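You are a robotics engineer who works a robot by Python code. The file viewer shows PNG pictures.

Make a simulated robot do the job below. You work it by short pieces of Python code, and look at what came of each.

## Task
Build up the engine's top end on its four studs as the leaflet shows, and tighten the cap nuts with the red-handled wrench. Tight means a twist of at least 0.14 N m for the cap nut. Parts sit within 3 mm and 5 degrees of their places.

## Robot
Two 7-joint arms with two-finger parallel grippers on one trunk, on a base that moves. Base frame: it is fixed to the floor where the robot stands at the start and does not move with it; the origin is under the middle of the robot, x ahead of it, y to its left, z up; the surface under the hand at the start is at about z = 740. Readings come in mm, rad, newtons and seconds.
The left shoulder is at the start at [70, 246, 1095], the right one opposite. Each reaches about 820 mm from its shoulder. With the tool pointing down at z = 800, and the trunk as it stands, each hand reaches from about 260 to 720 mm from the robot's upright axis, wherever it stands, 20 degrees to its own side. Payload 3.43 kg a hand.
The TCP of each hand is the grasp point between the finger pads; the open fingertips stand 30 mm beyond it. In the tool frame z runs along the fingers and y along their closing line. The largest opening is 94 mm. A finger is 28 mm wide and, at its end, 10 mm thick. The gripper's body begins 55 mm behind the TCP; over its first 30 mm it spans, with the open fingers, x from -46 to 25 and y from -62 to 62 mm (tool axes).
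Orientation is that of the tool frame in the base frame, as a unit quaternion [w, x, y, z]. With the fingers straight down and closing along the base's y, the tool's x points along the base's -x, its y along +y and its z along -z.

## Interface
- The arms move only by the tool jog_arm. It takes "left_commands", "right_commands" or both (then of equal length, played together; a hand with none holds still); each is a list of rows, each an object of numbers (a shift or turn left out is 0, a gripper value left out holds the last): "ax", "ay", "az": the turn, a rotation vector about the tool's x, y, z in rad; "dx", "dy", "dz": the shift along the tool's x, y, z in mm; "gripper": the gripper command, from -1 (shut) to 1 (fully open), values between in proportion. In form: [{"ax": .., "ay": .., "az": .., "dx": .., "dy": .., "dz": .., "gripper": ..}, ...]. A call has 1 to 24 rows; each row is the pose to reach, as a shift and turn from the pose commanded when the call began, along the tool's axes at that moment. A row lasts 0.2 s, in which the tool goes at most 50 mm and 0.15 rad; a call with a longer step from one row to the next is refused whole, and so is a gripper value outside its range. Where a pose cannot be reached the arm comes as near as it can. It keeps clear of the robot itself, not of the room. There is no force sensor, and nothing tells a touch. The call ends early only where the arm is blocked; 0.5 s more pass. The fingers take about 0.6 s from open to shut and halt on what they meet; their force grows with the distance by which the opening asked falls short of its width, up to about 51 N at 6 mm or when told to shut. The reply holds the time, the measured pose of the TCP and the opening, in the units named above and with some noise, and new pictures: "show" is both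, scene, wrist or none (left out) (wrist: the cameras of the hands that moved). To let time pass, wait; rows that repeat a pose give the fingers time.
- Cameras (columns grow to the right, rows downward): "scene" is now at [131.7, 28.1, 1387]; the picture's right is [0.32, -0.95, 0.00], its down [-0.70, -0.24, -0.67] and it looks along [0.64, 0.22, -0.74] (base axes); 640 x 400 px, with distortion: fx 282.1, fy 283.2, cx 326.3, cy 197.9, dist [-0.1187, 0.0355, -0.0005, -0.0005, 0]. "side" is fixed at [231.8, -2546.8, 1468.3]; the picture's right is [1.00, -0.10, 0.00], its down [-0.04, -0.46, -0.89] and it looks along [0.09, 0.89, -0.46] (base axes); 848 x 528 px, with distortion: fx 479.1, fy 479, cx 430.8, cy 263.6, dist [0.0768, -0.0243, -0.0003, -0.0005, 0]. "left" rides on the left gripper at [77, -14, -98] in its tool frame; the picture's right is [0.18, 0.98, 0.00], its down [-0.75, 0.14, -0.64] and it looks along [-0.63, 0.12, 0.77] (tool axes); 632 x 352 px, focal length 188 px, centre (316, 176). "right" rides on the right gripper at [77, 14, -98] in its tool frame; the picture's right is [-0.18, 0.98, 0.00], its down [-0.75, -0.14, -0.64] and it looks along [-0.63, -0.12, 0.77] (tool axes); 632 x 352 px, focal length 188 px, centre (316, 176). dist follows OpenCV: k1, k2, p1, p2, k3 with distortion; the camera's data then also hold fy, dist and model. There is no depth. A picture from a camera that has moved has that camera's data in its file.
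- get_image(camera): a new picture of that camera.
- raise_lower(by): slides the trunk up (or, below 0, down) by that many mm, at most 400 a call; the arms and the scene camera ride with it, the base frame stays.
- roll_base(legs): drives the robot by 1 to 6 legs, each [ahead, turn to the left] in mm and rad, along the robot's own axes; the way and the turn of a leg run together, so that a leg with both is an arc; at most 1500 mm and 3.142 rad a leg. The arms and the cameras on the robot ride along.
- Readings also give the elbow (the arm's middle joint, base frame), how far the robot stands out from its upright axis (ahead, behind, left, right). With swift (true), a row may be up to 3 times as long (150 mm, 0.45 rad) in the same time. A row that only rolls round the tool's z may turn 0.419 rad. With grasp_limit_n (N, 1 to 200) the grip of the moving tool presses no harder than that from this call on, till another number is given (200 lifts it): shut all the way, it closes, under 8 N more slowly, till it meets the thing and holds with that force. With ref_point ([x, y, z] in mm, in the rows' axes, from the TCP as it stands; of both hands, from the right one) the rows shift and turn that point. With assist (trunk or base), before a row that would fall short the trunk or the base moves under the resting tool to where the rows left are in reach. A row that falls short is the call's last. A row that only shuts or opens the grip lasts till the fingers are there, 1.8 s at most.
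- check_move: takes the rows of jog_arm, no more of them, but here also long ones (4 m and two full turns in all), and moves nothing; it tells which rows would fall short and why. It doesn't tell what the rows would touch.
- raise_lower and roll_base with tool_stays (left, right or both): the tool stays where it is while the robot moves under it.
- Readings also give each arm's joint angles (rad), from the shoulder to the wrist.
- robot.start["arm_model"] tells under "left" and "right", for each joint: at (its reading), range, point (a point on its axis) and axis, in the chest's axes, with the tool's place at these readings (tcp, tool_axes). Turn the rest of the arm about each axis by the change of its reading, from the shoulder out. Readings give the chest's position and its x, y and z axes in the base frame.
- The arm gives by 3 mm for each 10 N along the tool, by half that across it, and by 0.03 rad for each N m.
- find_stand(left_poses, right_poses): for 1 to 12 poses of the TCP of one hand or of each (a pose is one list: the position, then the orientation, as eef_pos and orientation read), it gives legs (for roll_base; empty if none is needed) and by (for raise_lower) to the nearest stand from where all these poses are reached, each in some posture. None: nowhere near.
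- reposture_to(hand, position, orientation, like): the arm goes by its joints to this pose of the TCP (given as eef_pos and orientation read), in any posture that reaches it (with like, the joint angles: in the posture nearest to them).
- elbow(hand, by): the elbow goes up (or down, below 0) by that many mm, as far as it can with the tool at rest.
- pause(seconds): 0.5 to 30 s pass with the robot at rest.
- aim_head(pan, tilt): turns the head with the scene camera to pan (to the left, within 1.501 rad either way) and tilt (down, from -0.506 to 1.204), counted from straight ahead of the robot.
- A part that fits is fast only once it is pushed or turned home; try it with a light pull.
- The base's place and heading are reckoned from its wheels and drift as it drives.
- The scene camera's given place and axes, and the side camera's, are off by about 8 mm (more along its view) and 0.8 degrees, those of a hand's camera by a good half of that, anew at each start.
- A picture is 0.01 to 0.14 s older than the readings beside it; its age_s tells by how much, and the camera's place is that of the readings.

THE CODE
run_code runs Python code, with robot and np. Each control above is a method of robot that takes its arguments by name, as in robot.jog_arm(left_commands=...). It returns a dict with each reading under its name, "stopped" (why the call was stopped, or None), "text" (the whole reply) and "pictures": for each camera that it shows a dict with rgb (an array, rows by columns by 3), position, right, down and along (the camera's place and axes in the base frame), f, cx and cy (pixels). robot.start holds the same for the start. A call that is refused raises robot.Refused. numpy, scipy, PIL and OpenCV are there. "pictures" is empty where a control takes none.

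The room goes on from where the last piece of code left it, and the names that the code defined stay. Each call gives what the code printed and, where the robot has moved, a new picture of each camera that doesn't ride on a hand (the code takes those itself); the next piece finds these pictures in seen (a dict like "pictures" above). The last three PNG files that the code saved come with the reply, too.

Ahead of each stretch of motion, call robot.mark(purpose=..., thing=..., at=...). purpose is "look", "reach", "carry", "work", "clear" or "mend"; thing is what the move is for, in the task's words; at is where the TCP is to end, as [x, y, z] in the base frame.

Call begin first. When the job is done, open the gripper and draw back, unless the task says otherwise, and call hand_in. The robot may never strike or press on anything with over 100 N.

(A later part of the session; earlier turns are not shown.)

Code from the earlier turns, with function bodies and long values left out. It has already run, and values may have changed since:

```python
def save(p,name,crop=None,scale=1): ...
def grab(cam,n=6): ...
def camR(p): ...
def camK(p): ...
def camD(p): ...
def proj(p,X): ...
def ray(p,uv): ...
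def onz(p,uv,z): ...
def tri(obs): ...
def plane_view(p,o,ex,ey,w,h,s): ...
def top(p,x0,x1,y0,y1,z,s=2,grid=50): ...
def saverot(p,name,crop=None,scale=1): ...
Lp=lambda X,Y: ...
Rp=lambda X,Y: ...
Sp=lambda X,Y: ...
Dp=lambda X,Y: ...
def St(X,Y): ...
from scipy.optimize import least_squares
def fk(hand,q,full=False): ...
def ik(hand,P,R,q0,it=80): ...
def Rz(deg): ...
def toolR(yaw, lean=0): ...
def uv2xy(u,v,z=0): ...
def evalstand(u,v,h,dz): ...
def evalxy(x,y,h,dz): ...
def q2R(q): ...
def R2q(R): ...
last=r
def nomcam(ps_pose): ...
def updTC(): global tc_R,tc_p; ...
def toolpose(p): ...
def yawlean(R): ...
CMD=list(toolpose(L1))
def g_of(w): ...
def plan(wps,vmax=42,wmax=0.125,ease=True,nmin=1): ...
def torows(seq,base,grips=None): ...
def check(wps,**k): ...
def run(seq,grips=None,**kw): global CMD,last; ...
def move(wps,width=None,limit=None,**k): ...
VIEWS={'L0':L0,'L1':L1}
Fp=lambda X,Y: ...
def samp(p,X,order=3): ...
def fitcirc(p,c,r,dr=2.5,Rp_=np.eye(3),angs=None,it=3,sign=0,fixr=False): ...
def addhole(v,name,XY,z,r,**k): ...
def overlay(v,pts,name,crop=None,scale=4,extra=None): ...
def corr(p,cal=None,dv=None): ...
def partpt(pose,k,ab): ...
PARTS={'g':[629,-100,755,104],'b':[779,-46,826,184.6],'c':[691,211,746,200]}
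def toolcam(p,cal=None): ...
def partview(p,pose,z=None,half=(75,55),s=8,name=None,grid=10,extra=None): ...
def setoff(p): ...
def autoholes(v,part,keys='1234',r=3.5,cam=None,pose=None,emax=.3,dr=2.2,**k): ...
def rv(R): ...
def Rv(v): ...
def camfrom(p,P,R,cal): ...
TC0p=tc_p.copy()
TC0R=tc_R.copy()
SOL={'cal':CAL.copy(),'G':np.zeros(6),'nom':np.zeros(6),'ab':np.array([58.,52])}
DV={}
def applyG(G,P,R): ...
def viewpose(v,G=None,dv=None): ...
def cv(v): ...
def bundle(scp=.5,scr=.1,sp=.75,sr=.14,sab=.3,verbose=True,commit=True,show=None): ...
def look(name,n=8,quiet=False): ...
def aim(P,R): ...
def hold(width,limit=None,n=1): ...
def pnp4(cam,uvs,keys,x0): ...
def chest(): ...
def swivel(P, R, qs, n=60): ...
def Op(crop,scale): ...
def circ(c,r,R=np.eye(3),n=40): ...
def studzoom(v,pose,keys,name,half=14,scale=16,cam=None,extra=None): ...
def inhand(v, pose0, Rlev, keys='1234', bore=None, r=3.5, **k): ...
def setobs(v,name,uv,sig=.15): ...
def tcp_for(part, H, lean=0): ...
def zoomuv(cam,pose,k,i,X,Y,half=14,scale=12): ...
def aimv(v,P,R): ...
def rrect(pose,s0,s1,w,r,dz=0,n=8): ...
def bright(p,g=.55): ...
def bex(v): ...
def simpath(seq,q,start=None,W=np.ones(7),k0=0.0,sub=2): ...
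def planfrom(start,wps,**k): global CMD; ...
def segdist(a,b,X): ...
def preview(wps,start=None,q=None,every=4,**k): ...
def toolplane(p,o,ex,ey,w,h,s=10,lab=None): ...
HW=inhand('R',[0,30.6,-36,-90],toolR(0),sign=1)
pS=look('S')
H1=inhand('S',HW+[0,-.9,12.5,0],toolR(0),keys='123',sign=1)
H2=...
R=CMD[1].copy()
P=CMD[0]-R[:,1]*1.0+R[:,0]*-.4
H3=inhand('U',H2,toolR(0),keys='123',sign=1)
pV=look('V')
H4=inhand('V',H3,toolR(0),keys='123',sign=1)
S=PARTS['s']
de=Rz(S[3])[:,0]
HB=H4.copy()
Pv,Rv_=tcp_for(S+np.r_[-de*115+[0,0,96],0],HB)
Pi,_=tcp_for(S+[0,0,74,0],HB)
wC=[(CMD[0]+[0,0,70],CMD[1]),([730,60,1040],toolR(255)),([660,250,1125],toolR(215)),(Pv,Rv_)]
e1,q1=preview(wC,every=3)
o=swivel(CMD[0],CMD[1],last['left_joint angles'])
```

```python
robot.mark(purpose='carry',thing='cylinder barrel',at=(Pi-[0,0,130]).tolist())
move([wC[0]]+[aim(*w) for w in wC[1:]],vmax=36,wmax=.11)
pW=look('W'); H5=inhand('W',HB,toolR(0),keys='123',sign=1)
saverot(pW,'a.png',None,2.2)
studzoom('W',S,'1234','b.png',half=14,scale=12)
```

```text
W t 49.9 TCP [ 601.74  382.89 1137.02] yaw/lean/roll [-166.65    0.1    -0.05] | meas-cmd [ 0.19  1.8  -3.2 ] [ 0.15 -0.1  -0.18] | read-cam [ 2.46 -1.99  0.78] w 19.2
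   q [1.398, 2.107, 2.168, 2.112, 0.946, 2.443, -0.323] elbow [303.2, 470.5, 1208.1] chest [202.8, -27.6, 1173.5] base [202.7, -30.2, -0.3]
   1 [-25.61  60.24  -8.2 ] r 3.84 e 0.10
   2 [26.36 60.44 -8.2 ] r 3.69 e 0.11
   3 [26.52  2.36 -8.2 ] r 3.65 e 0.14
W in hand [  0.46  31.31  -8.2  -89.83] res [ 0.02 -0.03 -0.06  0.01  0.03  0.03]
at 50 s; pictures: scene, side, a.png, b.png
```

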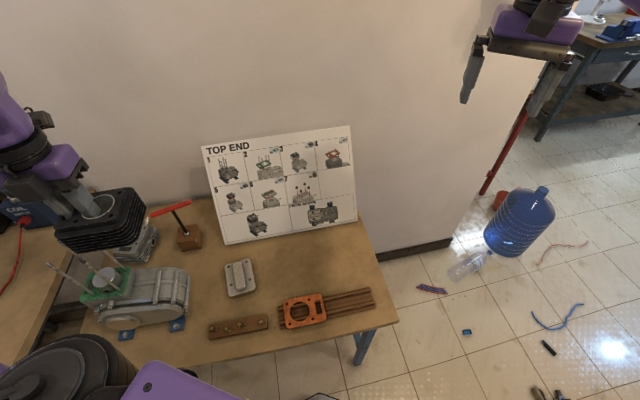

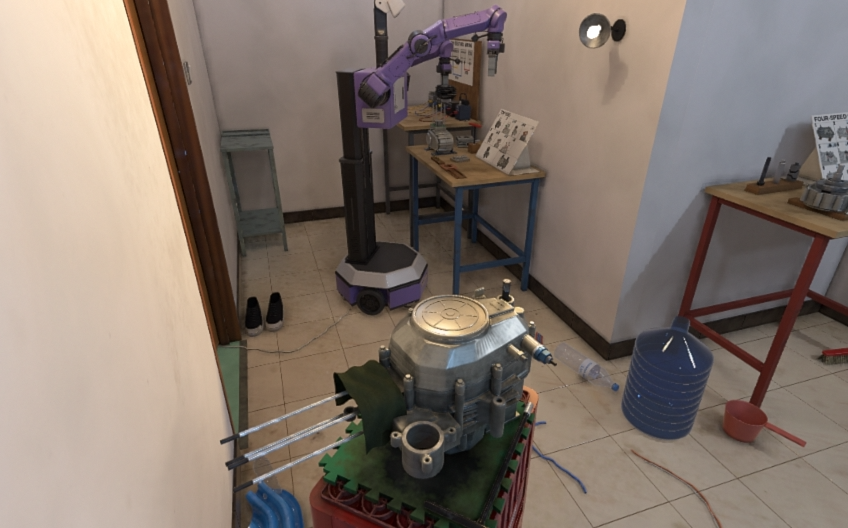

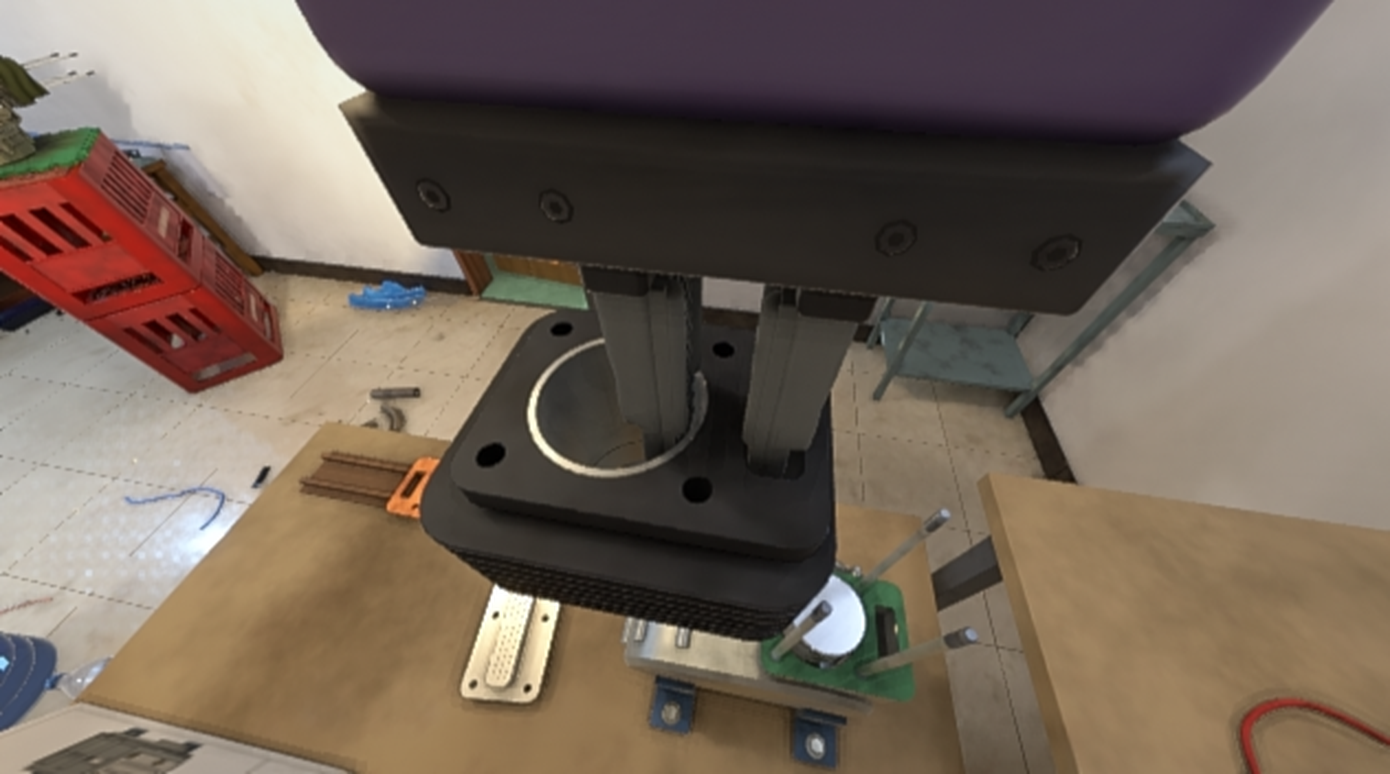

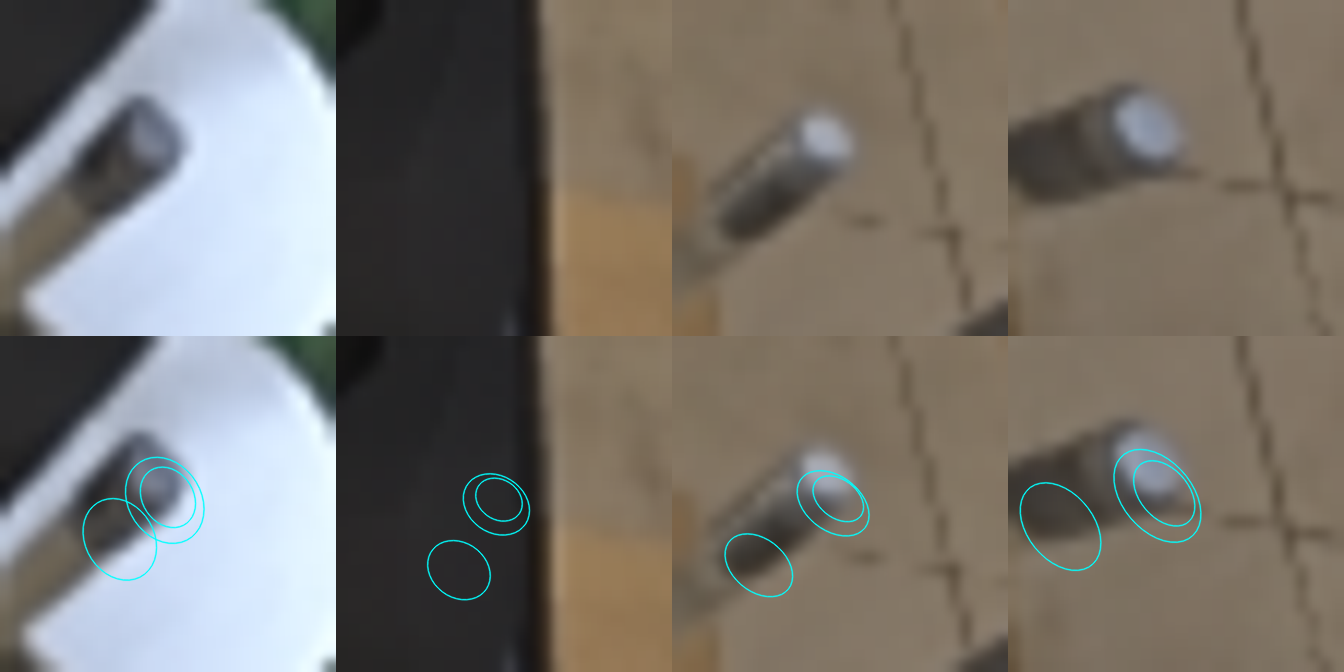

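```python
for v in 'UVW': VIEWS[v]['loose']=3
cam=cv('W')
for i,(k,X,Y,sg) in enumerate([('1',153,135,.25),('3',825,135,.15),('4',1148,126,.15)]):
    u=zoomuv(cam,S,k,int(k)-1,X,Y,14,12); c,r_,e=fitcirc(cam,onz(cam,[u],1036.4)[0],2.2,dr=.9,sign=-1); u2=proj(cam,c)[0]; print(k,c,r_,e,u2-u); setobs('W','s'+k,u2 if k in '34' else u,sg)
for k,xy in dict(c1=(527,689),c2=(473,685),c3=(495,615),c4=(545,618)).items():
    c,r_,e=fitcirc(cam,onz(cam,[Fp(*xy)],751.9)[0],3.3,dr=2.5,sign=1); print(k,c,r_,e,partpt(PARTS['c'],k[1],[58,52])); setobs('W',k,proj(cam,c)[0],.25)
autoholes('R','b',sign=1,dr=2.5); autoholes('S','b','123',sign=1,dr=2.5);autoholes('T','b','123',sign=1,dr=2.5)
s=bundle(scp=.7,show='RSTUVW')
S=PARTS['s']; HB=(H4+H5)/2
print('U',yawlean(viewpose('U')[1]),'W',yawlean(viewpose('W')[1]))
```

```text
1 [ 613.66  437.97 1036.4 ] 1.373210286754457 0.15251952454936463 [ 0.54 -0.4 ]
3 [ 548.13  482.53 1036.4 ] 1.9498804594875443 0.11284361432323715 [-0.08 -0.22]
4 [ 599.01  494.83 1036.4 ] 1.996267379978617 0.07634393161606366 [ 0.13 -0.08]
c1 [709.31 247.65 751.9 ] 3.2642340811856263 0.16166875542808998 [710.33 249.06 751.9 ]
c2 [727.43 198.78 751.9 ] 3.4784675821456084 0.1958243974495966 [728.52 200.34 751.9 ]
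c3 [672.85 178.5  751.9 ] 3.0618901113886046 0.2658826188347886 [674.18 180.06 751.9 ]
c4 [654.58 227.17 751.9 ] 3.1000538129053705 0.15027929245570248 [656.   228.78 751.9 ]
R b1 [807.51  -6.4  824.58] r 3.81 e 0.13 
R b2 [811.43 -58.21 824.58] r 3.50 e 0.09 
R b3 [753.61 -62.78 824.58] r 3.67 e 0.09 
R b4 [749.62 -11.07 824.58] r 3.81 e 0.09 
S b1 [806.55  -7.44 824.58] r 3.72 e 0.11 
S b2 [810.74 -59.38 824.58] r 3.61 e 0.11 
S b3 [752.82 -63.94 824.58] r 3.70 e 0.10 
T b1 [806.35  -7.69 824.58] r 3.81 e 0.08 
T b2 [810.42 -59.48 824.58] r 3.61 e 0.10 
T b3 [752.47 -64.24 824.58] r 3.74 e 0.08 
cost 143.8 n 444 cal [-4.14  7.3   7.02 -0.23  0.08 -0.17  0.21] +- [0.28 0.25 0.6  0.05 0.06 0.05 0.24] 
 G [ 1.39 -0.6  -0.27  0.07  0.02 -0.03] nom [-0.83 -0.42  1.08 -0.07  0.15 -0.01] ab [58.01 52.  ]
  b [779.12 -35.35 824.95 184.74] +- [0.22 0.22 0.56 0.08]
  c [692.55 214.58 751.9  200.54] +- [0.28 0.3  0.64 0.14]
  g [ 623.55 -100.36  756.62  103.93] +- [0.27 0.27 0.59 0.1 ]
  h [776.34 556.03 796.27 179.78] +- [0.58 0.55 0.95 0.17]
  s [ 582.61  461.41 1036.55  103.9 ] +- [0.27 0.32 0.54 0.1 ]
  R [-0.85 -0.98  0.11 -0.03  0.15  0.04] px/sig [0.7 0.9 0.6 1.1] rd [ 0.9 -0.6  0.9] cam [ 1.9 -0.7 -0.3]
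  S [ 0.04  0.02 -0.11  0.    0.07 -0.04] px/sig [0.2 0.4 0.4] rd [ 1.3 -0.4 -0.8] cam [-0.8  0.5  0.5]
  T [ 0.38  0.16 -0.16 -0.01  0.14 -0.06] px/sig [0.8 0.8 0.1] rd [ 1.2  0.1 -0.1] cam [ 0.6 -0.7  0.4]
  U [ 1.05 -0.26  0.02  0.04  0.17 -0.23] px/sig [] rd [0.4 0.4 0.1] cam [-0.2 -0.4 -0. ]
  V [ 0.82 -0.13 -1.9   0.04  0.42 -0.11] px/sig [] rd [0.3 0.1 0.2] cam [-0.2 -0.2 -0.4]
  W [ 0.72  1.29 -1.58 -0.03 -0.14 -0.04] px/sig [0.9 0.9 1.3 0.5 0.1 0.3 0.2] rd [ 0.4 -0.7 -0.8] cam [-1.1  0.8 -0.5]
U [-85.49   0.03  -0.03] W [-166.54    0.09    0.07]
at 50 s; pictures: none, as the robot has not moved
```

```python
HB=(inhand('V',HB,toolR(0),keys='123',sign=1)+inhand('W',HB,toolR(0),keys='123',sign=1))/2
# height of the barrel's body from its lower edge in V
cam=camfrom(pV,np.zeros(3),toolR(0),SOL['cal'])
ex=[proj(cam,rrect(HB,-48,67,48,14,-9.5)),proj(cam,rrect(HB,-48,67,48,14,-62))]
overlay(bright(pV),[],'b.png',(230,50,450,220),5,ex)
de=Rz(S[3])[:,0]; le=Rz(S[3])[:,1]
w1=aimv('W',*tcp_for(S+[0,0,94,0],HB)); w2=aimv('W',*tcp_for(S+[0,0,77,0],HB))
seq=plan([w1],vmax=26); seq+= [(w1[0]+(w2[0]-w1[0])*f,w2[1]) for f in (.25,.7,1)]
run(seq)
pX=look('X'); pX['loose']=3
saverot(pX,'a.png',None,2.2)
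```

```text
1 [-26.34  59.39  -7.61] r 3.74 e 0.16
   2 [25.58 59.78 -7.61] r 3.61 e 0.14
   3 [26.14  1.8  -7.61] r 3.78 e 0.10
V in hand [ -0.11  30.6   -7.62 -89.53] res [-0.01 -0.03 -0.    0.06  0.02 -0.02]
   1 [-26.21  59.7   -7.81] r 3.83 e 0.10
   2 [25.81 60.03 -7.81] r 3.69 e 0.11
   3 [26.03  1.95 -7.81] r 3.65 e 0.14
W in hand [ -0.07  30.84  -7.81 -89.72] res [ 0.03 -0.01 -0.06 -0.03  0.02  0.04]
X t 52.2 TCP [ 573.23  491.19 1121.81] yaw/lean/roll [-166.7    -0.03    0.02] | meas-cmd [ 0.21  0.44 -0.93] [ 0.01 -0.11 -0.3 ] | read-cam [ 1.37 -0.99  0.69] w 19.2
   q [1.391, 2.285, 2.046, 1.922, 0.939, 2.337, -0.634] elbow [250.8, 458.7, 1217.1] chest [202.8, -27.4, 1173.5] base [202.7, -30.2, -0.3]
at 52 s; pictures: scene, side, b.png, a.png
```

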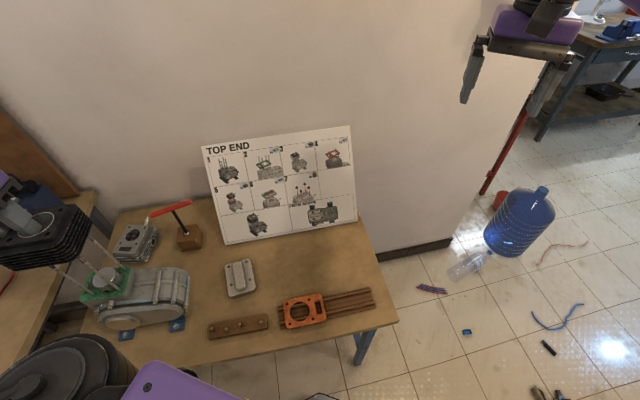

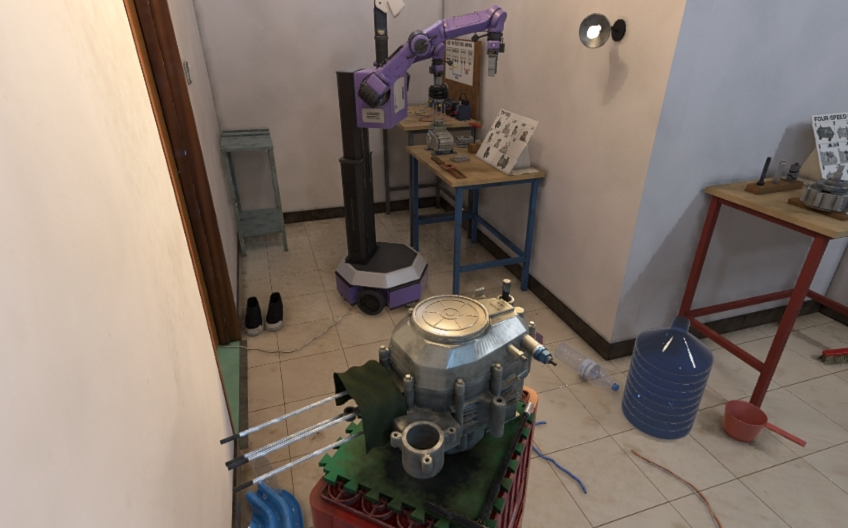

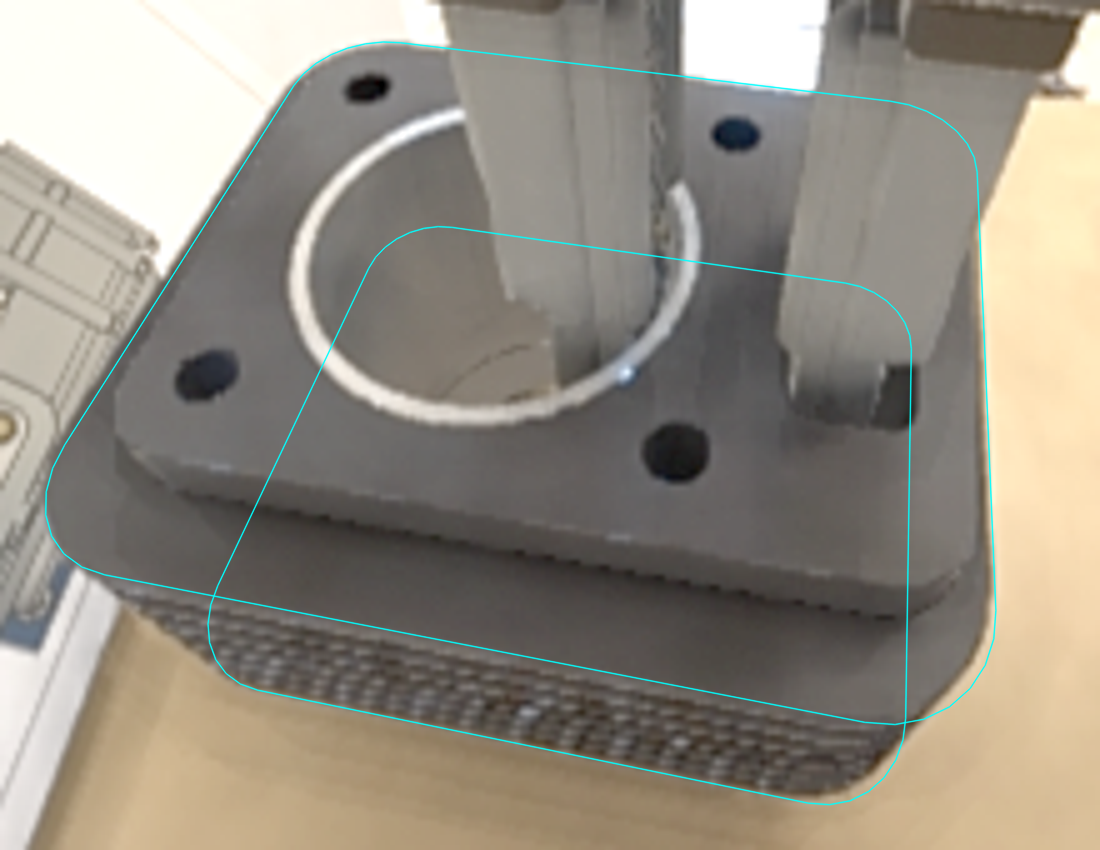

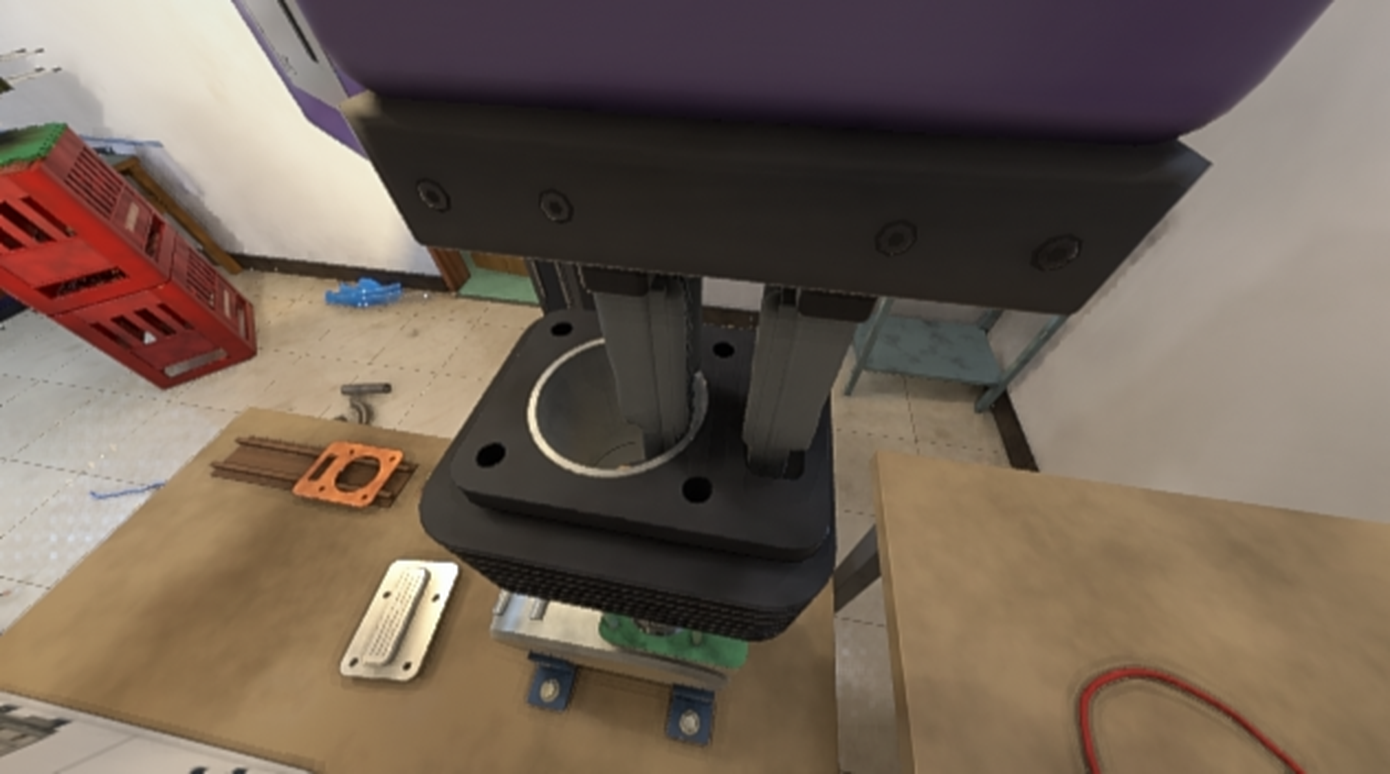

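```python
def patchshift(ca,cb,X,half,n=25,x0=(0,0)):
    g=np.linspace(-half,half,n); G=np.stack(np.meshgrid(g,g),-1); G=np.concatenate([G,0*G[...,:1]],-1)+X
    w=np.exp(-(((G-X)**2).sum(-1))/(2*(half*.7)**2))[...,None]
    A=samp(ca,G); A=A-(A*w).sum((0,1))/w.sum(); A/=np.sqrt((A*A*w).sum()/w.sum())
    def f(d):
        B=samp(cb,G+[d[0],d[1],0]); B=B-(B*w).sum((0,1))/w.sum(); B/=np.sqrt((B*B*w).sum()/w.sum()); return ((A-B)*np.sqrt(w/w.sum())).ravel()
    s=least_squares(f,np.array(x0,float)+1e-3,diff_step=None,x_scale=1.0); return s.x,np.sqrt(2*s.cost)
def relpose(va,vb,patches,sig=.15,commit=True,scp=2.0,scr=.25):
    ca=cv(va); cb=cv(vb); samp(ca,np.zeros((1,3))+900); samp(cb,np.zeros((1,3))+900); Xs=[];U=[]
    for X,half in patches:
        d,e=patchshift(ca,cb,np.array(X),half); print('  ',np.round(X),'shift',d,'e %.2f'%e)
        if e<.5: Xs.append(X); U.append(proj(cb,X+np.r_[d,0])[0])
    p=VIEWS[vb]; nom=SOL['nom']; d0=DV.get(va,np.zeros(6))
    def res(d):
        P,R=viewpose(vb,None,d); cam=camfrom(p,P,R,SOL['cal'])
        return np.concatenate([((proj(cam,Xs)-U)/sig).ravel(),(d-d0)[:3]/scp,(d-d0)[3:]/scr,(p['reading'][0]-P)/.9,rv(p['reading'][1]@R.T)/.15,(p['position']-P-R@(TC0p+nom[:3]))/.9,rv(camR(p).T@Rv(nom[3:])@TC0R@R.T)/.15])
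    s=least_squares(res,d0+1e-3,loss='soft_l1',f_scale=2); sd=np.sqrt(np.diag(np.linalg.inv(s.jac.T@s.jac)))
    print(vb,'dv',s.x,'+-',sd,'res px',np.round(np.linalg.norm(s.fun[:2*len(Xs)].reshape(-1,2),axis=1)*sig,2))
    if commit: DV[vb]=s.x
    return s.x
cW=cv('W'); pw=lambda X,Y,z:onz(cW,[Fp(X,Y)],z)[0]
pat=[(pw(527,689,752),14),(pw(473,685,752),14),(pw(545,622,752),12),(pw(672,712,747),20),(pw(816,746,747),20),(pw(905,690,891.7),9),(pw(770,668,891.7),9),(pw(395,393,8),90),(pw(388,296,10),160),(pw(312,483,752),18),(pw(398,508,756.5),14),(pw(195,385,0),70),(pw(1012,412,0),70)]
DV['X']=DV['W'].copy()
relpose('W','X',pat)
def heldpose(v,H,lean=0):
    P,R=viewpose(v); M=R@toolR(0,lean).T; return P+M@H[:3],M@Rz(H[3])
def misfit(v,H,depth,lean=0):
    c,M=heldpose(v,H,lean); c=c-M[:,2]*depth; Rs=Rz(PARTS['s'][3]); e=Rs.T@(c-PARTS['s'][:3]); a=rv(Rs.T@M)
    print(v,'underside rel. to stud tips (s,l,z)',e,'rot',a); return e,a
e,a=misfit('X',HB,70)
```

```text
[711. 249. 752.] shift [1.77 3.12] e 0.17
   [729. 200. 752.] shift [1.6  3.53] e 0.27
   [659. 230. 752.] shift [1.92 3.37] e 0.22
   [671. 380. 747.] shift [1.59 2.42] e 0.34
   [641. 507. 747.] shift [1.82 1.93] e 0.39
   [599. 523. 892.] shift [2.39 0.87] e 0.54
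   [624. 438. 892.] shift [-2.31  1.65] e 0.77
   [  238. -1036.     8.] shift [ 7.78 12.94] e 0.23
   [ -173. -1549.    10.] shift [11.87 21.98] e 0.31
   [ 651. -135.  752.] shift [2.11 8.7 ] e 0.29
   [632.  -4. 756.] shift [2.64 5.5 ] e 0.21
   [  521. -1793.     0.] shift [ 9.05 20.89] e 0.29
   [-617. 1103.    0.] shift [1.85 0.97] e 0.36
X dv [-0.3   0.79  0.21 -0.22 -0.05 -0.14] +- [0.24 0.23 0.35 0.02 0.03 0.02] res px [0.11 0.07 0.03 0.07 0.16 0.01 0.26 0.56 0.06 0.27 0.16]
X underside rel. to stud tips (s,l,z) [-0.46  1.34  8.87] rot [ 0.13  0.16 -0.1 ]
at 52 s; pictures: none, as the robot has not moved
```

```python
Rs=Rz(S[3])
def nudge(e,a,dz,n=3):
    P=CMD[0]-Rs@np.array([e[0],e[1],0]); R=Rz(-a[2])@CMD[1]
    run([(P+[0,0,dz*(i+1)/n],R) for i in range(n)])
nudge(e,a,-6)
pY=look('Y'); pY['loose']=3
cX=cv('X'); px=lambda X,Y,z:onz(cX,[Fp(X,Y)],z)[0]
patX=[(px(407,665,752),14),(px(354,662,752),14),(px(436,597,752),14),(px(387,595,752),14),(px(550,690,747),20),(px(690,722,747),20),(px(738,657,891.7),9),(px(607,632,891.7),9),(px(365,388,8),90),(px(363,293,10),160),(px(222,465,752),18),(px(345,475,756.5),40),(px(165,380,0),70),(px(985,405,0),70),(px(1125,680,830),30),(px(885,462,825),14)]
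DV['Y']=DV['X'].copy(); relpose('X','Y',patX,sig=.1)
e,a=misfit('Y',HB,70)
```

```text
Y t 53.7 TCP [ 573.26  491.53 1115.26] yaw/lean/roll [-166.59    0.01    0.04] | meas-cmd [-0.94  0.01 -1.47] [-0.   -0.15 -0.3 ] | read-cam [ 3.34 -1.33  0.94] w 19.2
   q [1.401, 2.285, 2.016, 1.929, 0.948, 2.304, -0.611] elbow [250.8, 458.7, 1217.1] chest [201.8, -27.8, 1176.5] base [202.7, -30.2, -0.3]
   [710. 248. 752.] shift [-0.08  0.81] e 0.12
   [728. 200. 752.] shift [0.27 0.67] e 0.24
   [655. 228. 752.] shift [0.45 0.73] e 0.12
   [674. 180. 752.] shift [0.32 0.45] e 0.18
   [671. 380. 747.] shift [0.3  0.64] e 0.17
   [640. 507. 747.] shift [-0.2  0.6] e 0.18
   [598. 524. 892.] shift [1.56 1.11] e 0.41
   [621. 438. 892.] shift [0.04 0.9 ] e 0.22
   [  236. -1042.     8.] shift [2.75 1.13] e 0.16
   [ -170. -1556.    10.] shift [ 3.09 -1.92] e 0.27
   [ 650. -138.  752.] shift [0.61 0.58] e 0.20
   [597.  22. 756.] shift [0.47 0.4 ] e 0.17
   [  520. -1805.     0.] shift [2.34 0.59] e 0.27
   [-632. 1113.    0.] shift [-0.78 -1.48] e 0.23
   [484. 800. 830.] shift [-1.27  1.26] e 0.20
   [361. 609. 825.] shift [-0.94  0.37] e 0.15
Y dv [-0.37  0.17 -0.2  -0.24 -0.08 -0.23] +- [0.16 0.11 0.14 0.01 0.02 0.01] res px [0.24 0.06 0.1  0.07 0.16 0.12 1.45 0.17 0.14 0.14 0.11 0.03 0.07 0.2  0.29 0.12]
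Y underside rel. to stud tips (s,l,z) [-0.61  0.18  2.48] rot [ 0.11  0.18 -0.09]
at 54 s; pictures: scene, side
```

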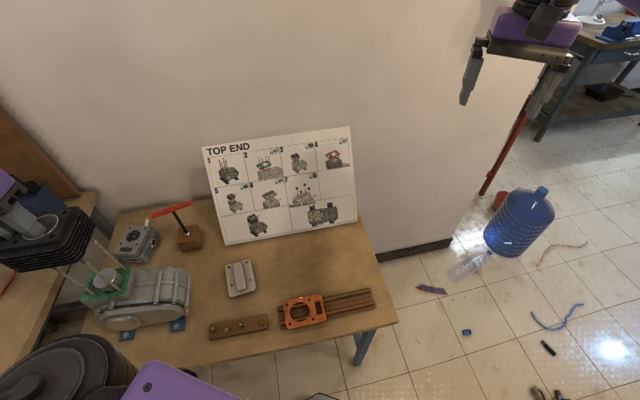

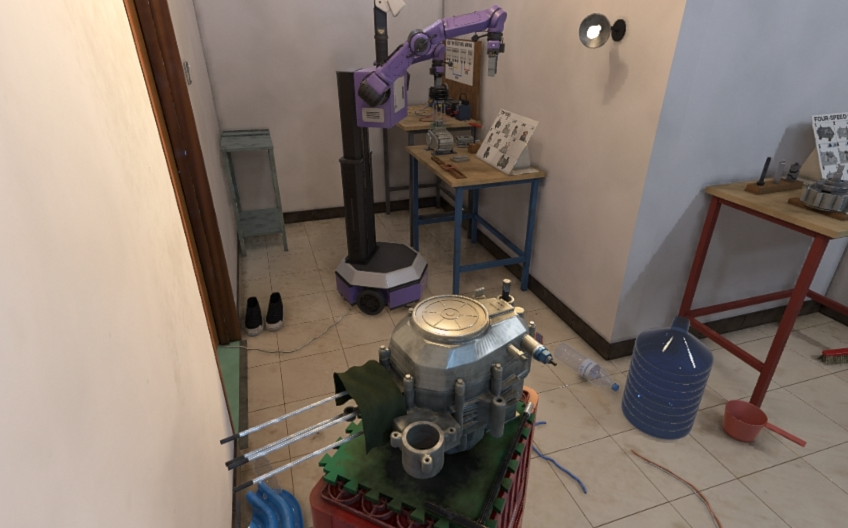

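```python
nudge(e,a,-10,4)
pZ=look('Z'); pZ['loose']=3
DV['Z']=DV['Y'].copy(); relpose('X','Z',patX[:6]+patX[7:14],sig=.1)
HZ=inhand('Z',HB,toolR(0),keys='123',sign=1)
e,a=misfit('Z',HZ,70)
```

```text
Z t 54.9 TCP [ 575.11  493.11 1106.92] yaw/lean/roll [-166.15   -0.22    0.26] | meas-cmd [0.89 0.95 0.19] [-0.27  0.02  0.06] | read-cam [ 0.59 -1.81  1.08] w 19.2
   q [1.422, 2.286, 1.981, 1.936, 0.944, 2.283, -0.593] elbow [254.4, 461.3, 1212.9] chest [201.9, -27.8, 1176.5] base [202.7, -30.2, -0.3]
   [710. 248. 752.] shift [-1.14 -0.07] e 0.18
   [728. 200. 752.] shift [-1.47 -0.1 ] e 0.21
   [655. 228. 752.] shift [-0.85  0.41] e 0.17
   [674. 180. 752.] shift [-1.48  0.27] e 0.19
   [671. 380. 747.] shift [ 0.2  -0.13] e 0.27
   [640. 507. 747.] shift [ 0.92 -0.42] e 0.23
   [621. 438. 892.] shift [0.53 0.22] e 0.34
   [  236. -1042.     8.] shift [-5.75 11.13] e 0.17
   [ -170. -1556.    10.] shift [-7.51 18.77] e 0.29
   [ 650. -138.  752.] shift [-3.78  2.96] e 0.23
   [597.  22. 756.] shift [-2.39  1.99] e 0.16
   [  520. -1805.     0.] shift [-13.55  14.74] e 0.37
   [-632. 1113.    0.] shift [10.23  8.17] e 0.33
Z dv [-0.47  0.72  1.02 -0.35  0.05  0.19] +- [0.16 0.14 0.24 0.01 0.02 0.01] res px [0.07 0.05 0.11 0.12 0.09 0.13 0.32 0.12 0.01 0.07 0.08 0.14 0.11]
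   1 [-26.2   59.69  -7.82] r 3.84 e 0.09
   2 [25.78 59.98 -7.82] r 3.66 e 0.09
   3 [26.02  1.9  -7.82] r 3.64 e 0.14
Z in hand [ -0.09  30.81  -7.81 -89.74] res [ 0.02 -0.03 -0.07  0.    0.04  0.03]
Z underside rel. to stud tips (s,l,z) [ 0.38 -0.09 -6.36] rot [0.26 0.26 0.31]
at 55 s; pictures: scene, side
```

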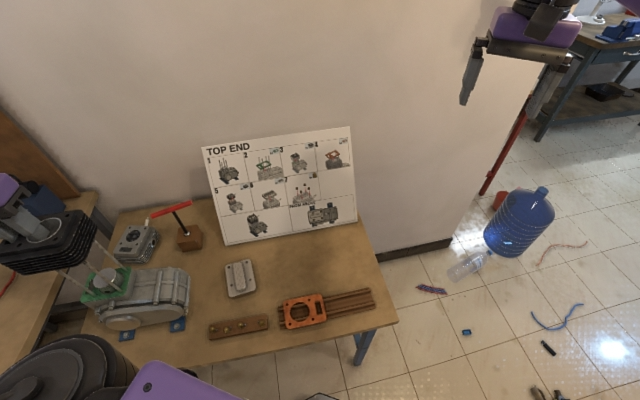

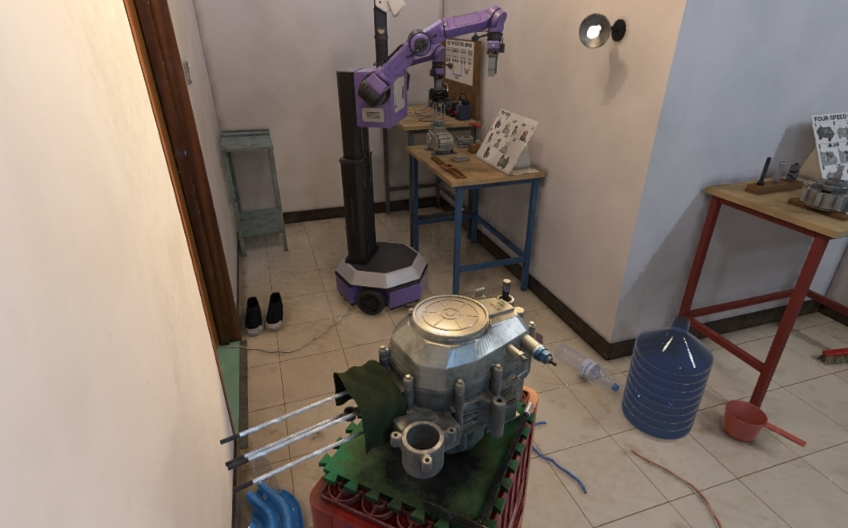

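```python
nudge(np.zeros(3),np.zeros(3),-8,3)
p=look('Z2'); p['loose']=3
DV['Z2']=DV['Z'].copy()
import io,contextlib
def quiet(f,*a,**k):
    buf=io.StringIO()
    with contextlib.redirect_stdout(buf): r_=f(*a,**k)
    print(buf.getvalue().strip().split('\n')[-1]); return r_
quiet(relpose,'X','Z2',patX[:6]+patX[7:14],sig=.1)
HZ=quiet(inhand,'Z2',HB,toolR(0),keys='123',sign=1)
e,a=misfit('Z2',HZ,70)
```

```text
Z2 t 55.9 TCP [ 574.96  492.53 1097.55] yaw/lean/roll [-166.2    -0.13    0.07] | meas-cmd [ 0.73  0.37 -1.18] [-0.06 -0.02  0.02] | read-cam [ 0.74 -1.93  1.25] w 19.2
   q [1.442, 2.288, 1.951, 1.948, 0.942, 2.264, -0.578] elbow [248.6, 463.1, 1209.3] chest [201.9, -27.8, 1176.5] base [202.7, -30.2, -0.3]
Z2 dv [-0.01  0.05  0.88 -0.29  0.05  0.15] +- [0.15 0.13 0.26 0.02 0.02 0.01] res px [0.19 0.07 0.03 0.06 0.04 0.11 0.29 0.04 0.29 0.08 0.08 0.33 0.21]
Z2 in hand [ -0.09  30.81  -7.81 -89.75] res [ 0.02 -0.03 -0.07  0.01  0.04  0.03]
Z2 underside rel. to stud tips (s,l,z) [ -0.3   -0.38 -14.53] rot [0.25 0.2  0.25]
at 56 s; pictures: scene, side
```

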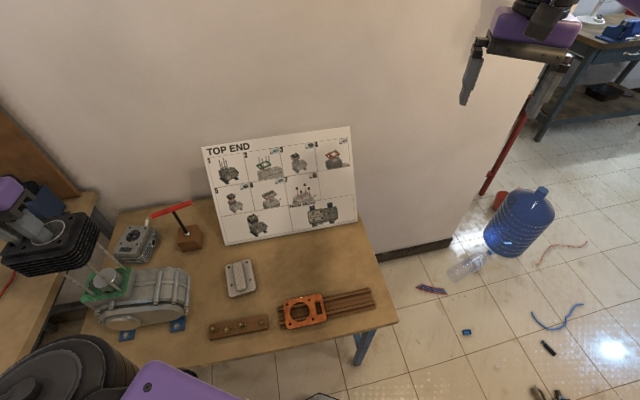

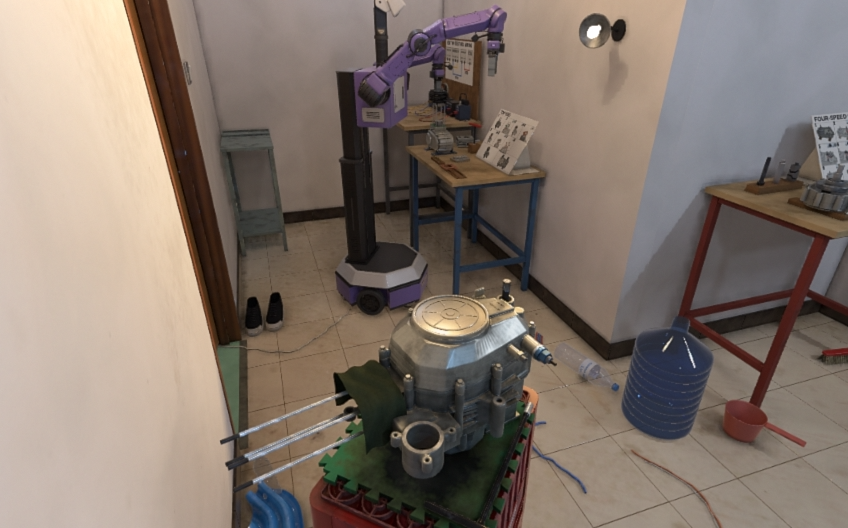

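```python
move([(CMD[0]+Rs@np.array([.2,.25,0])+[0,0,-82],Rz(-.15)@CMD[1])],vmax=12)
p=look('Z3'); p['loose']=3
HZ=quiet(inhand,'Z3',HB,toolR(0),keys='123',sign=1)
saverot(p,'a.png',None,2.2)
```

```text
Z3 t 58.0 TCP [ 574.69  491.43 1014.66] yaw/lean/roll [-166.21   -0.12    0.14] | meas-cmd [ 0.76 -0.87 -2.07] [-0.13 -0.05  0.15] | read-cam [2.01 0.07 1.84] w 19.2
   q [1.592, 2.314, 1.653, 2.011, 0.911, 2.053, -0.45] elbow [240.7, 460.3, 1175.2] chest [201.8, -27.9, 1176.5] base [202.7, -30.2, -0.3]
Z3 in hand [  0.15  30.89  -7.89 -90.14] res [-0.  0.  0.  0.]
at 58 s; pictures: scene, side, a.png
```

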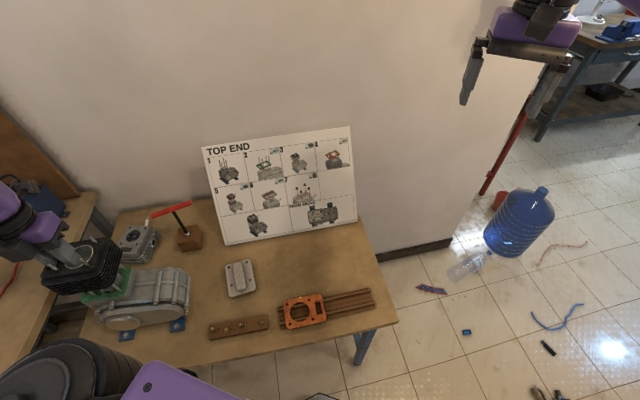

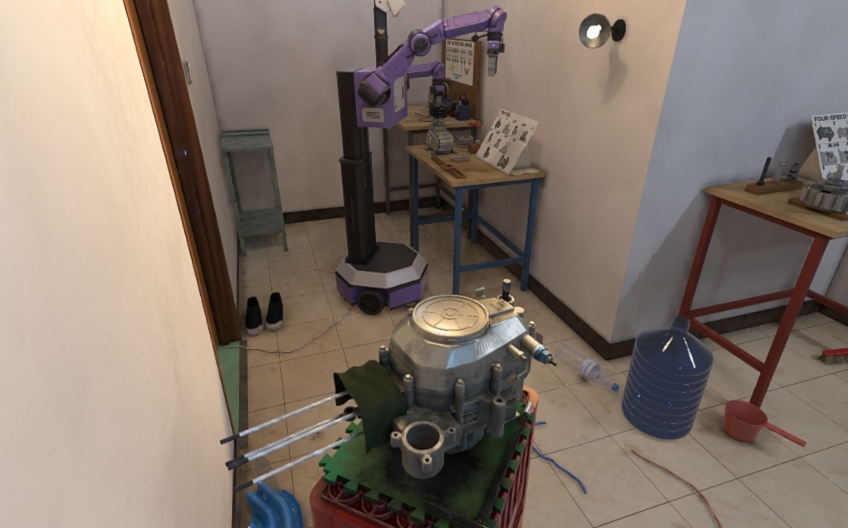

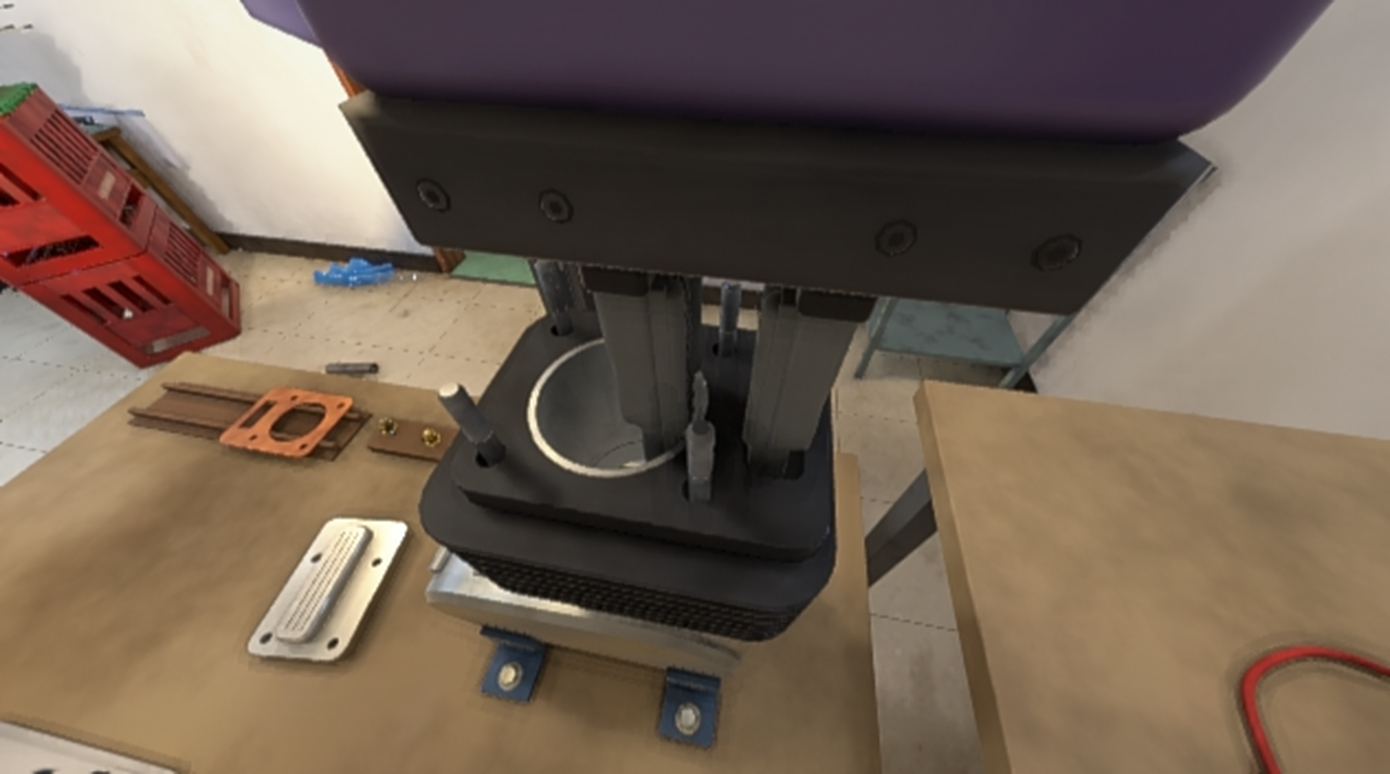

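```python
move([(CMD[0]+[0,0,-16],CMD[1])],vmax=5)
p=look('Z4'); p['loose']=3
c3=cv('Z3'); p3=lambda X,Y,z:onz(c3,[Fp(X,Y)],z)[0]
pat3=[(p3(333,643,752),14),(p3(266,638,752),14),(p3(376,562,752),14),(p3(509,676,747),20),(p3(687,717,747),20),(p3(352,368,8),90),(p3(352,272,10),160),(p3(140,412,752),18),(p3(290,422,756.5),40),(p3(145,358,0),70),(p3(1005,385,0),70)]
DV['Z3']=DV['Z2'].copy(); quiet(relpose,'X','Z3',patX[:6]+patX[7:14]); 
DV['Z4']=DV['Z3'].copy(); quiet(relpose,'Z3','Z4',[(X,h) for X,h in patX[:6]+patX[7:14]],sig=.1)
misfit('Z3',HB,70); e,a=misfit('Z4',HB,70)
saverot(p,'a.png',None,2.2)
```

```text
Z4 t 59.3 TCP [573.88 492.32 998.74] yaw/lean/roll [-166.19   -0.11    0.08] | meas-cmd [-0.05  0.02 -1.99] [-0.06 -0.03  0.17] | read-cam [ 2.72 -0.72  1.46] w 19.2
   q [1.614, 2.32, 1.599, 2.014, 0.904, 2.011, -0.431] elbow [243.2, 460.1, 1169.6] chest [201.7, -27.9, 1176.5] base [202.7, -30.2, -0.3]
Z3 dv [-0.04 -0.39 -0.34 -0.33  0.01  0.29] +- [0.21 0.21 0.33 0.02 0.05 0.02] res px [0.17 0.18 0.08 0.31 0.17 0.18 0.06 0.05 0.72 0.12 0.18]
Z4 dv [-1.49 -0.09 -0.12 -0.27 -0.23  0.31] +- [0.21 0.13 0.26 0.02 0.05 0.02] res px [0.12 0.17 0.12 0.11 0.09 0.07 1.86 0.22 0.51 0.38 0.18 2.04 5.  ]
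Z3 underside rel. to stud tips (s,l,z) [ -0.39  -0.03 -97.62] rot [0.22 0.25 0.37]
Z4 underside rel. to stud tips (s,l,z) [   0.28    0.96 -113.4 ] rot [-0.02  0.25  0.39]
at 59 s; pictures: scene, side, a.png
```

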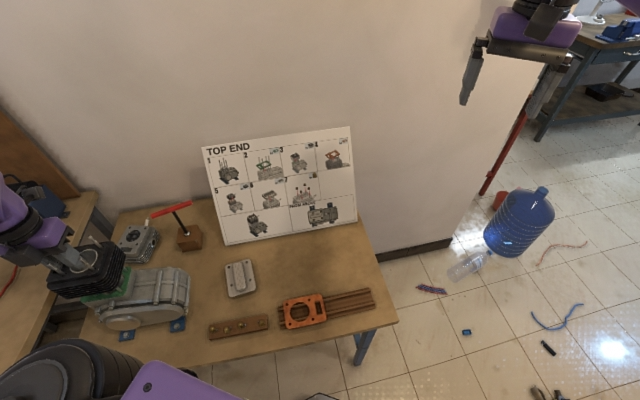

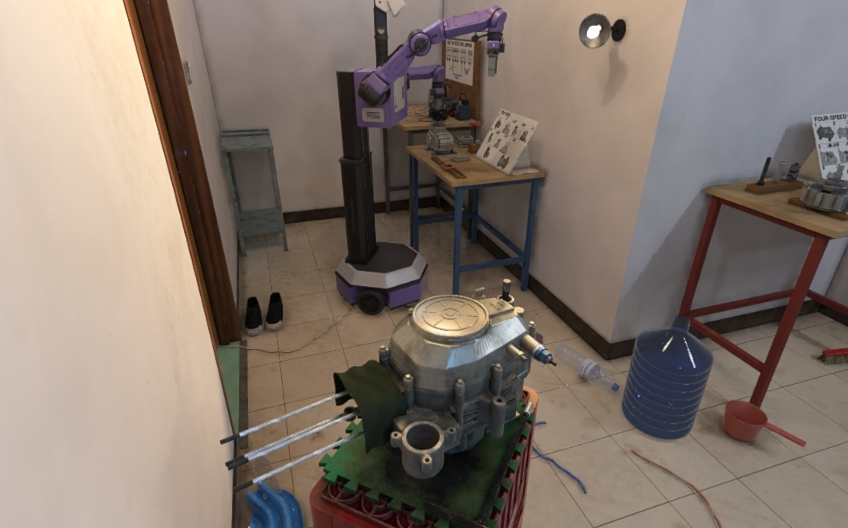

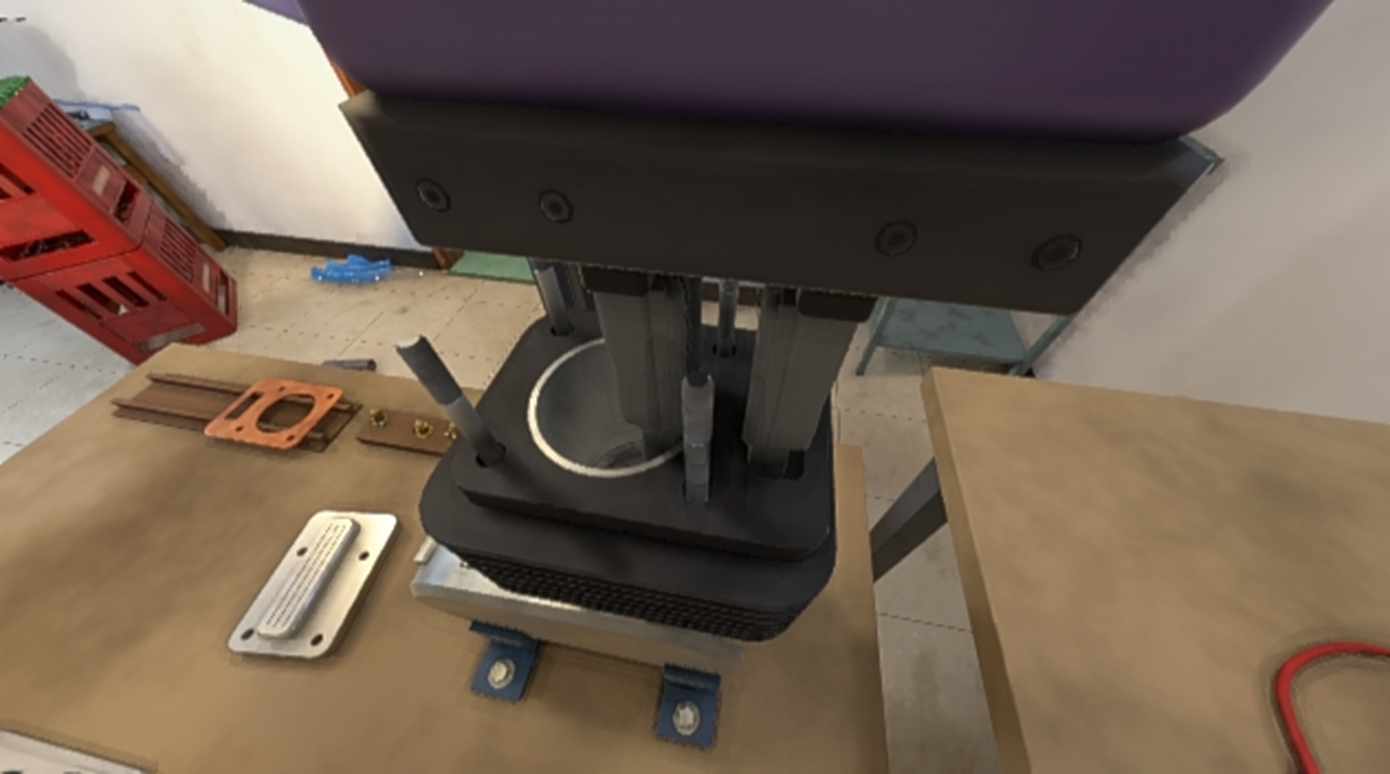

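```python
move([(CMD[0]+[0,0,-18],CMD[1])],vmax=6)
p=look('Z5'); p['loose']=3
DV['Z5']=DV['Z4'].copy()
saverot(p,'a.png',None,2.2)
sc=grab('scene',8); save(sc,'b.png',(0,190,160,330),7)
# plate edge: where does its lower edge lie for z=-55?
tcam=camfrom(p,np.zeros(3),np.eye(3),SOL['cal'])
for xy in [(420,243),(1078,315),(342,103),(1212,165)]:
    d=ray(tcam,[Fp(*xy)])[0]; o=tcam['position']; print(xy,[np.round(o+d*(x-o[0])/d[0],1) for x in (18,21,25)])
```

```text
Z5 t 60.4 TCP [573.87 492.8  983.47] yaw/lean/roll [-166.17   -0.27    0.15] | meas-cmd [-0.07  0.51  0.74] [-0.17  0.1   0.19] | read-cam [ 1.13 -1.   -1.67] w 19.2
   q [1.639, 2.323, 1.539, 2.016, 0.895, 1.965, -0.407] elbow [241.7, 458.6, 1161.4] chest [201.8, -27.8, 1176.5] base [202.7, -30.2, -0.3]
(420, 243) [array([ 18. ,  52.6, -53. ]), array([ 21. ,  49.4, -55.2]), array([ 25. ,  45.1, -58. ])]
(1078, 315) [array([ 18. , -52.6, -53. ]), array([ 21. , -50.1, -55.2]), array([ 25. , -46.7, -58. ])]
(342, 103) [array([ 18. ,  52.4, -74. ]), array([ 21. ,  49.2, -75. ]), array([ 25. ,  45. , -76.3])]
(1212, 165) [array([ 18. , -52.2, -73.7]), array([ 21. , -49.7, -74.7]), array([ 25. , -46.4, -76. ])]
at 60 s; pictures: scene, side, a.png, b.png
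```

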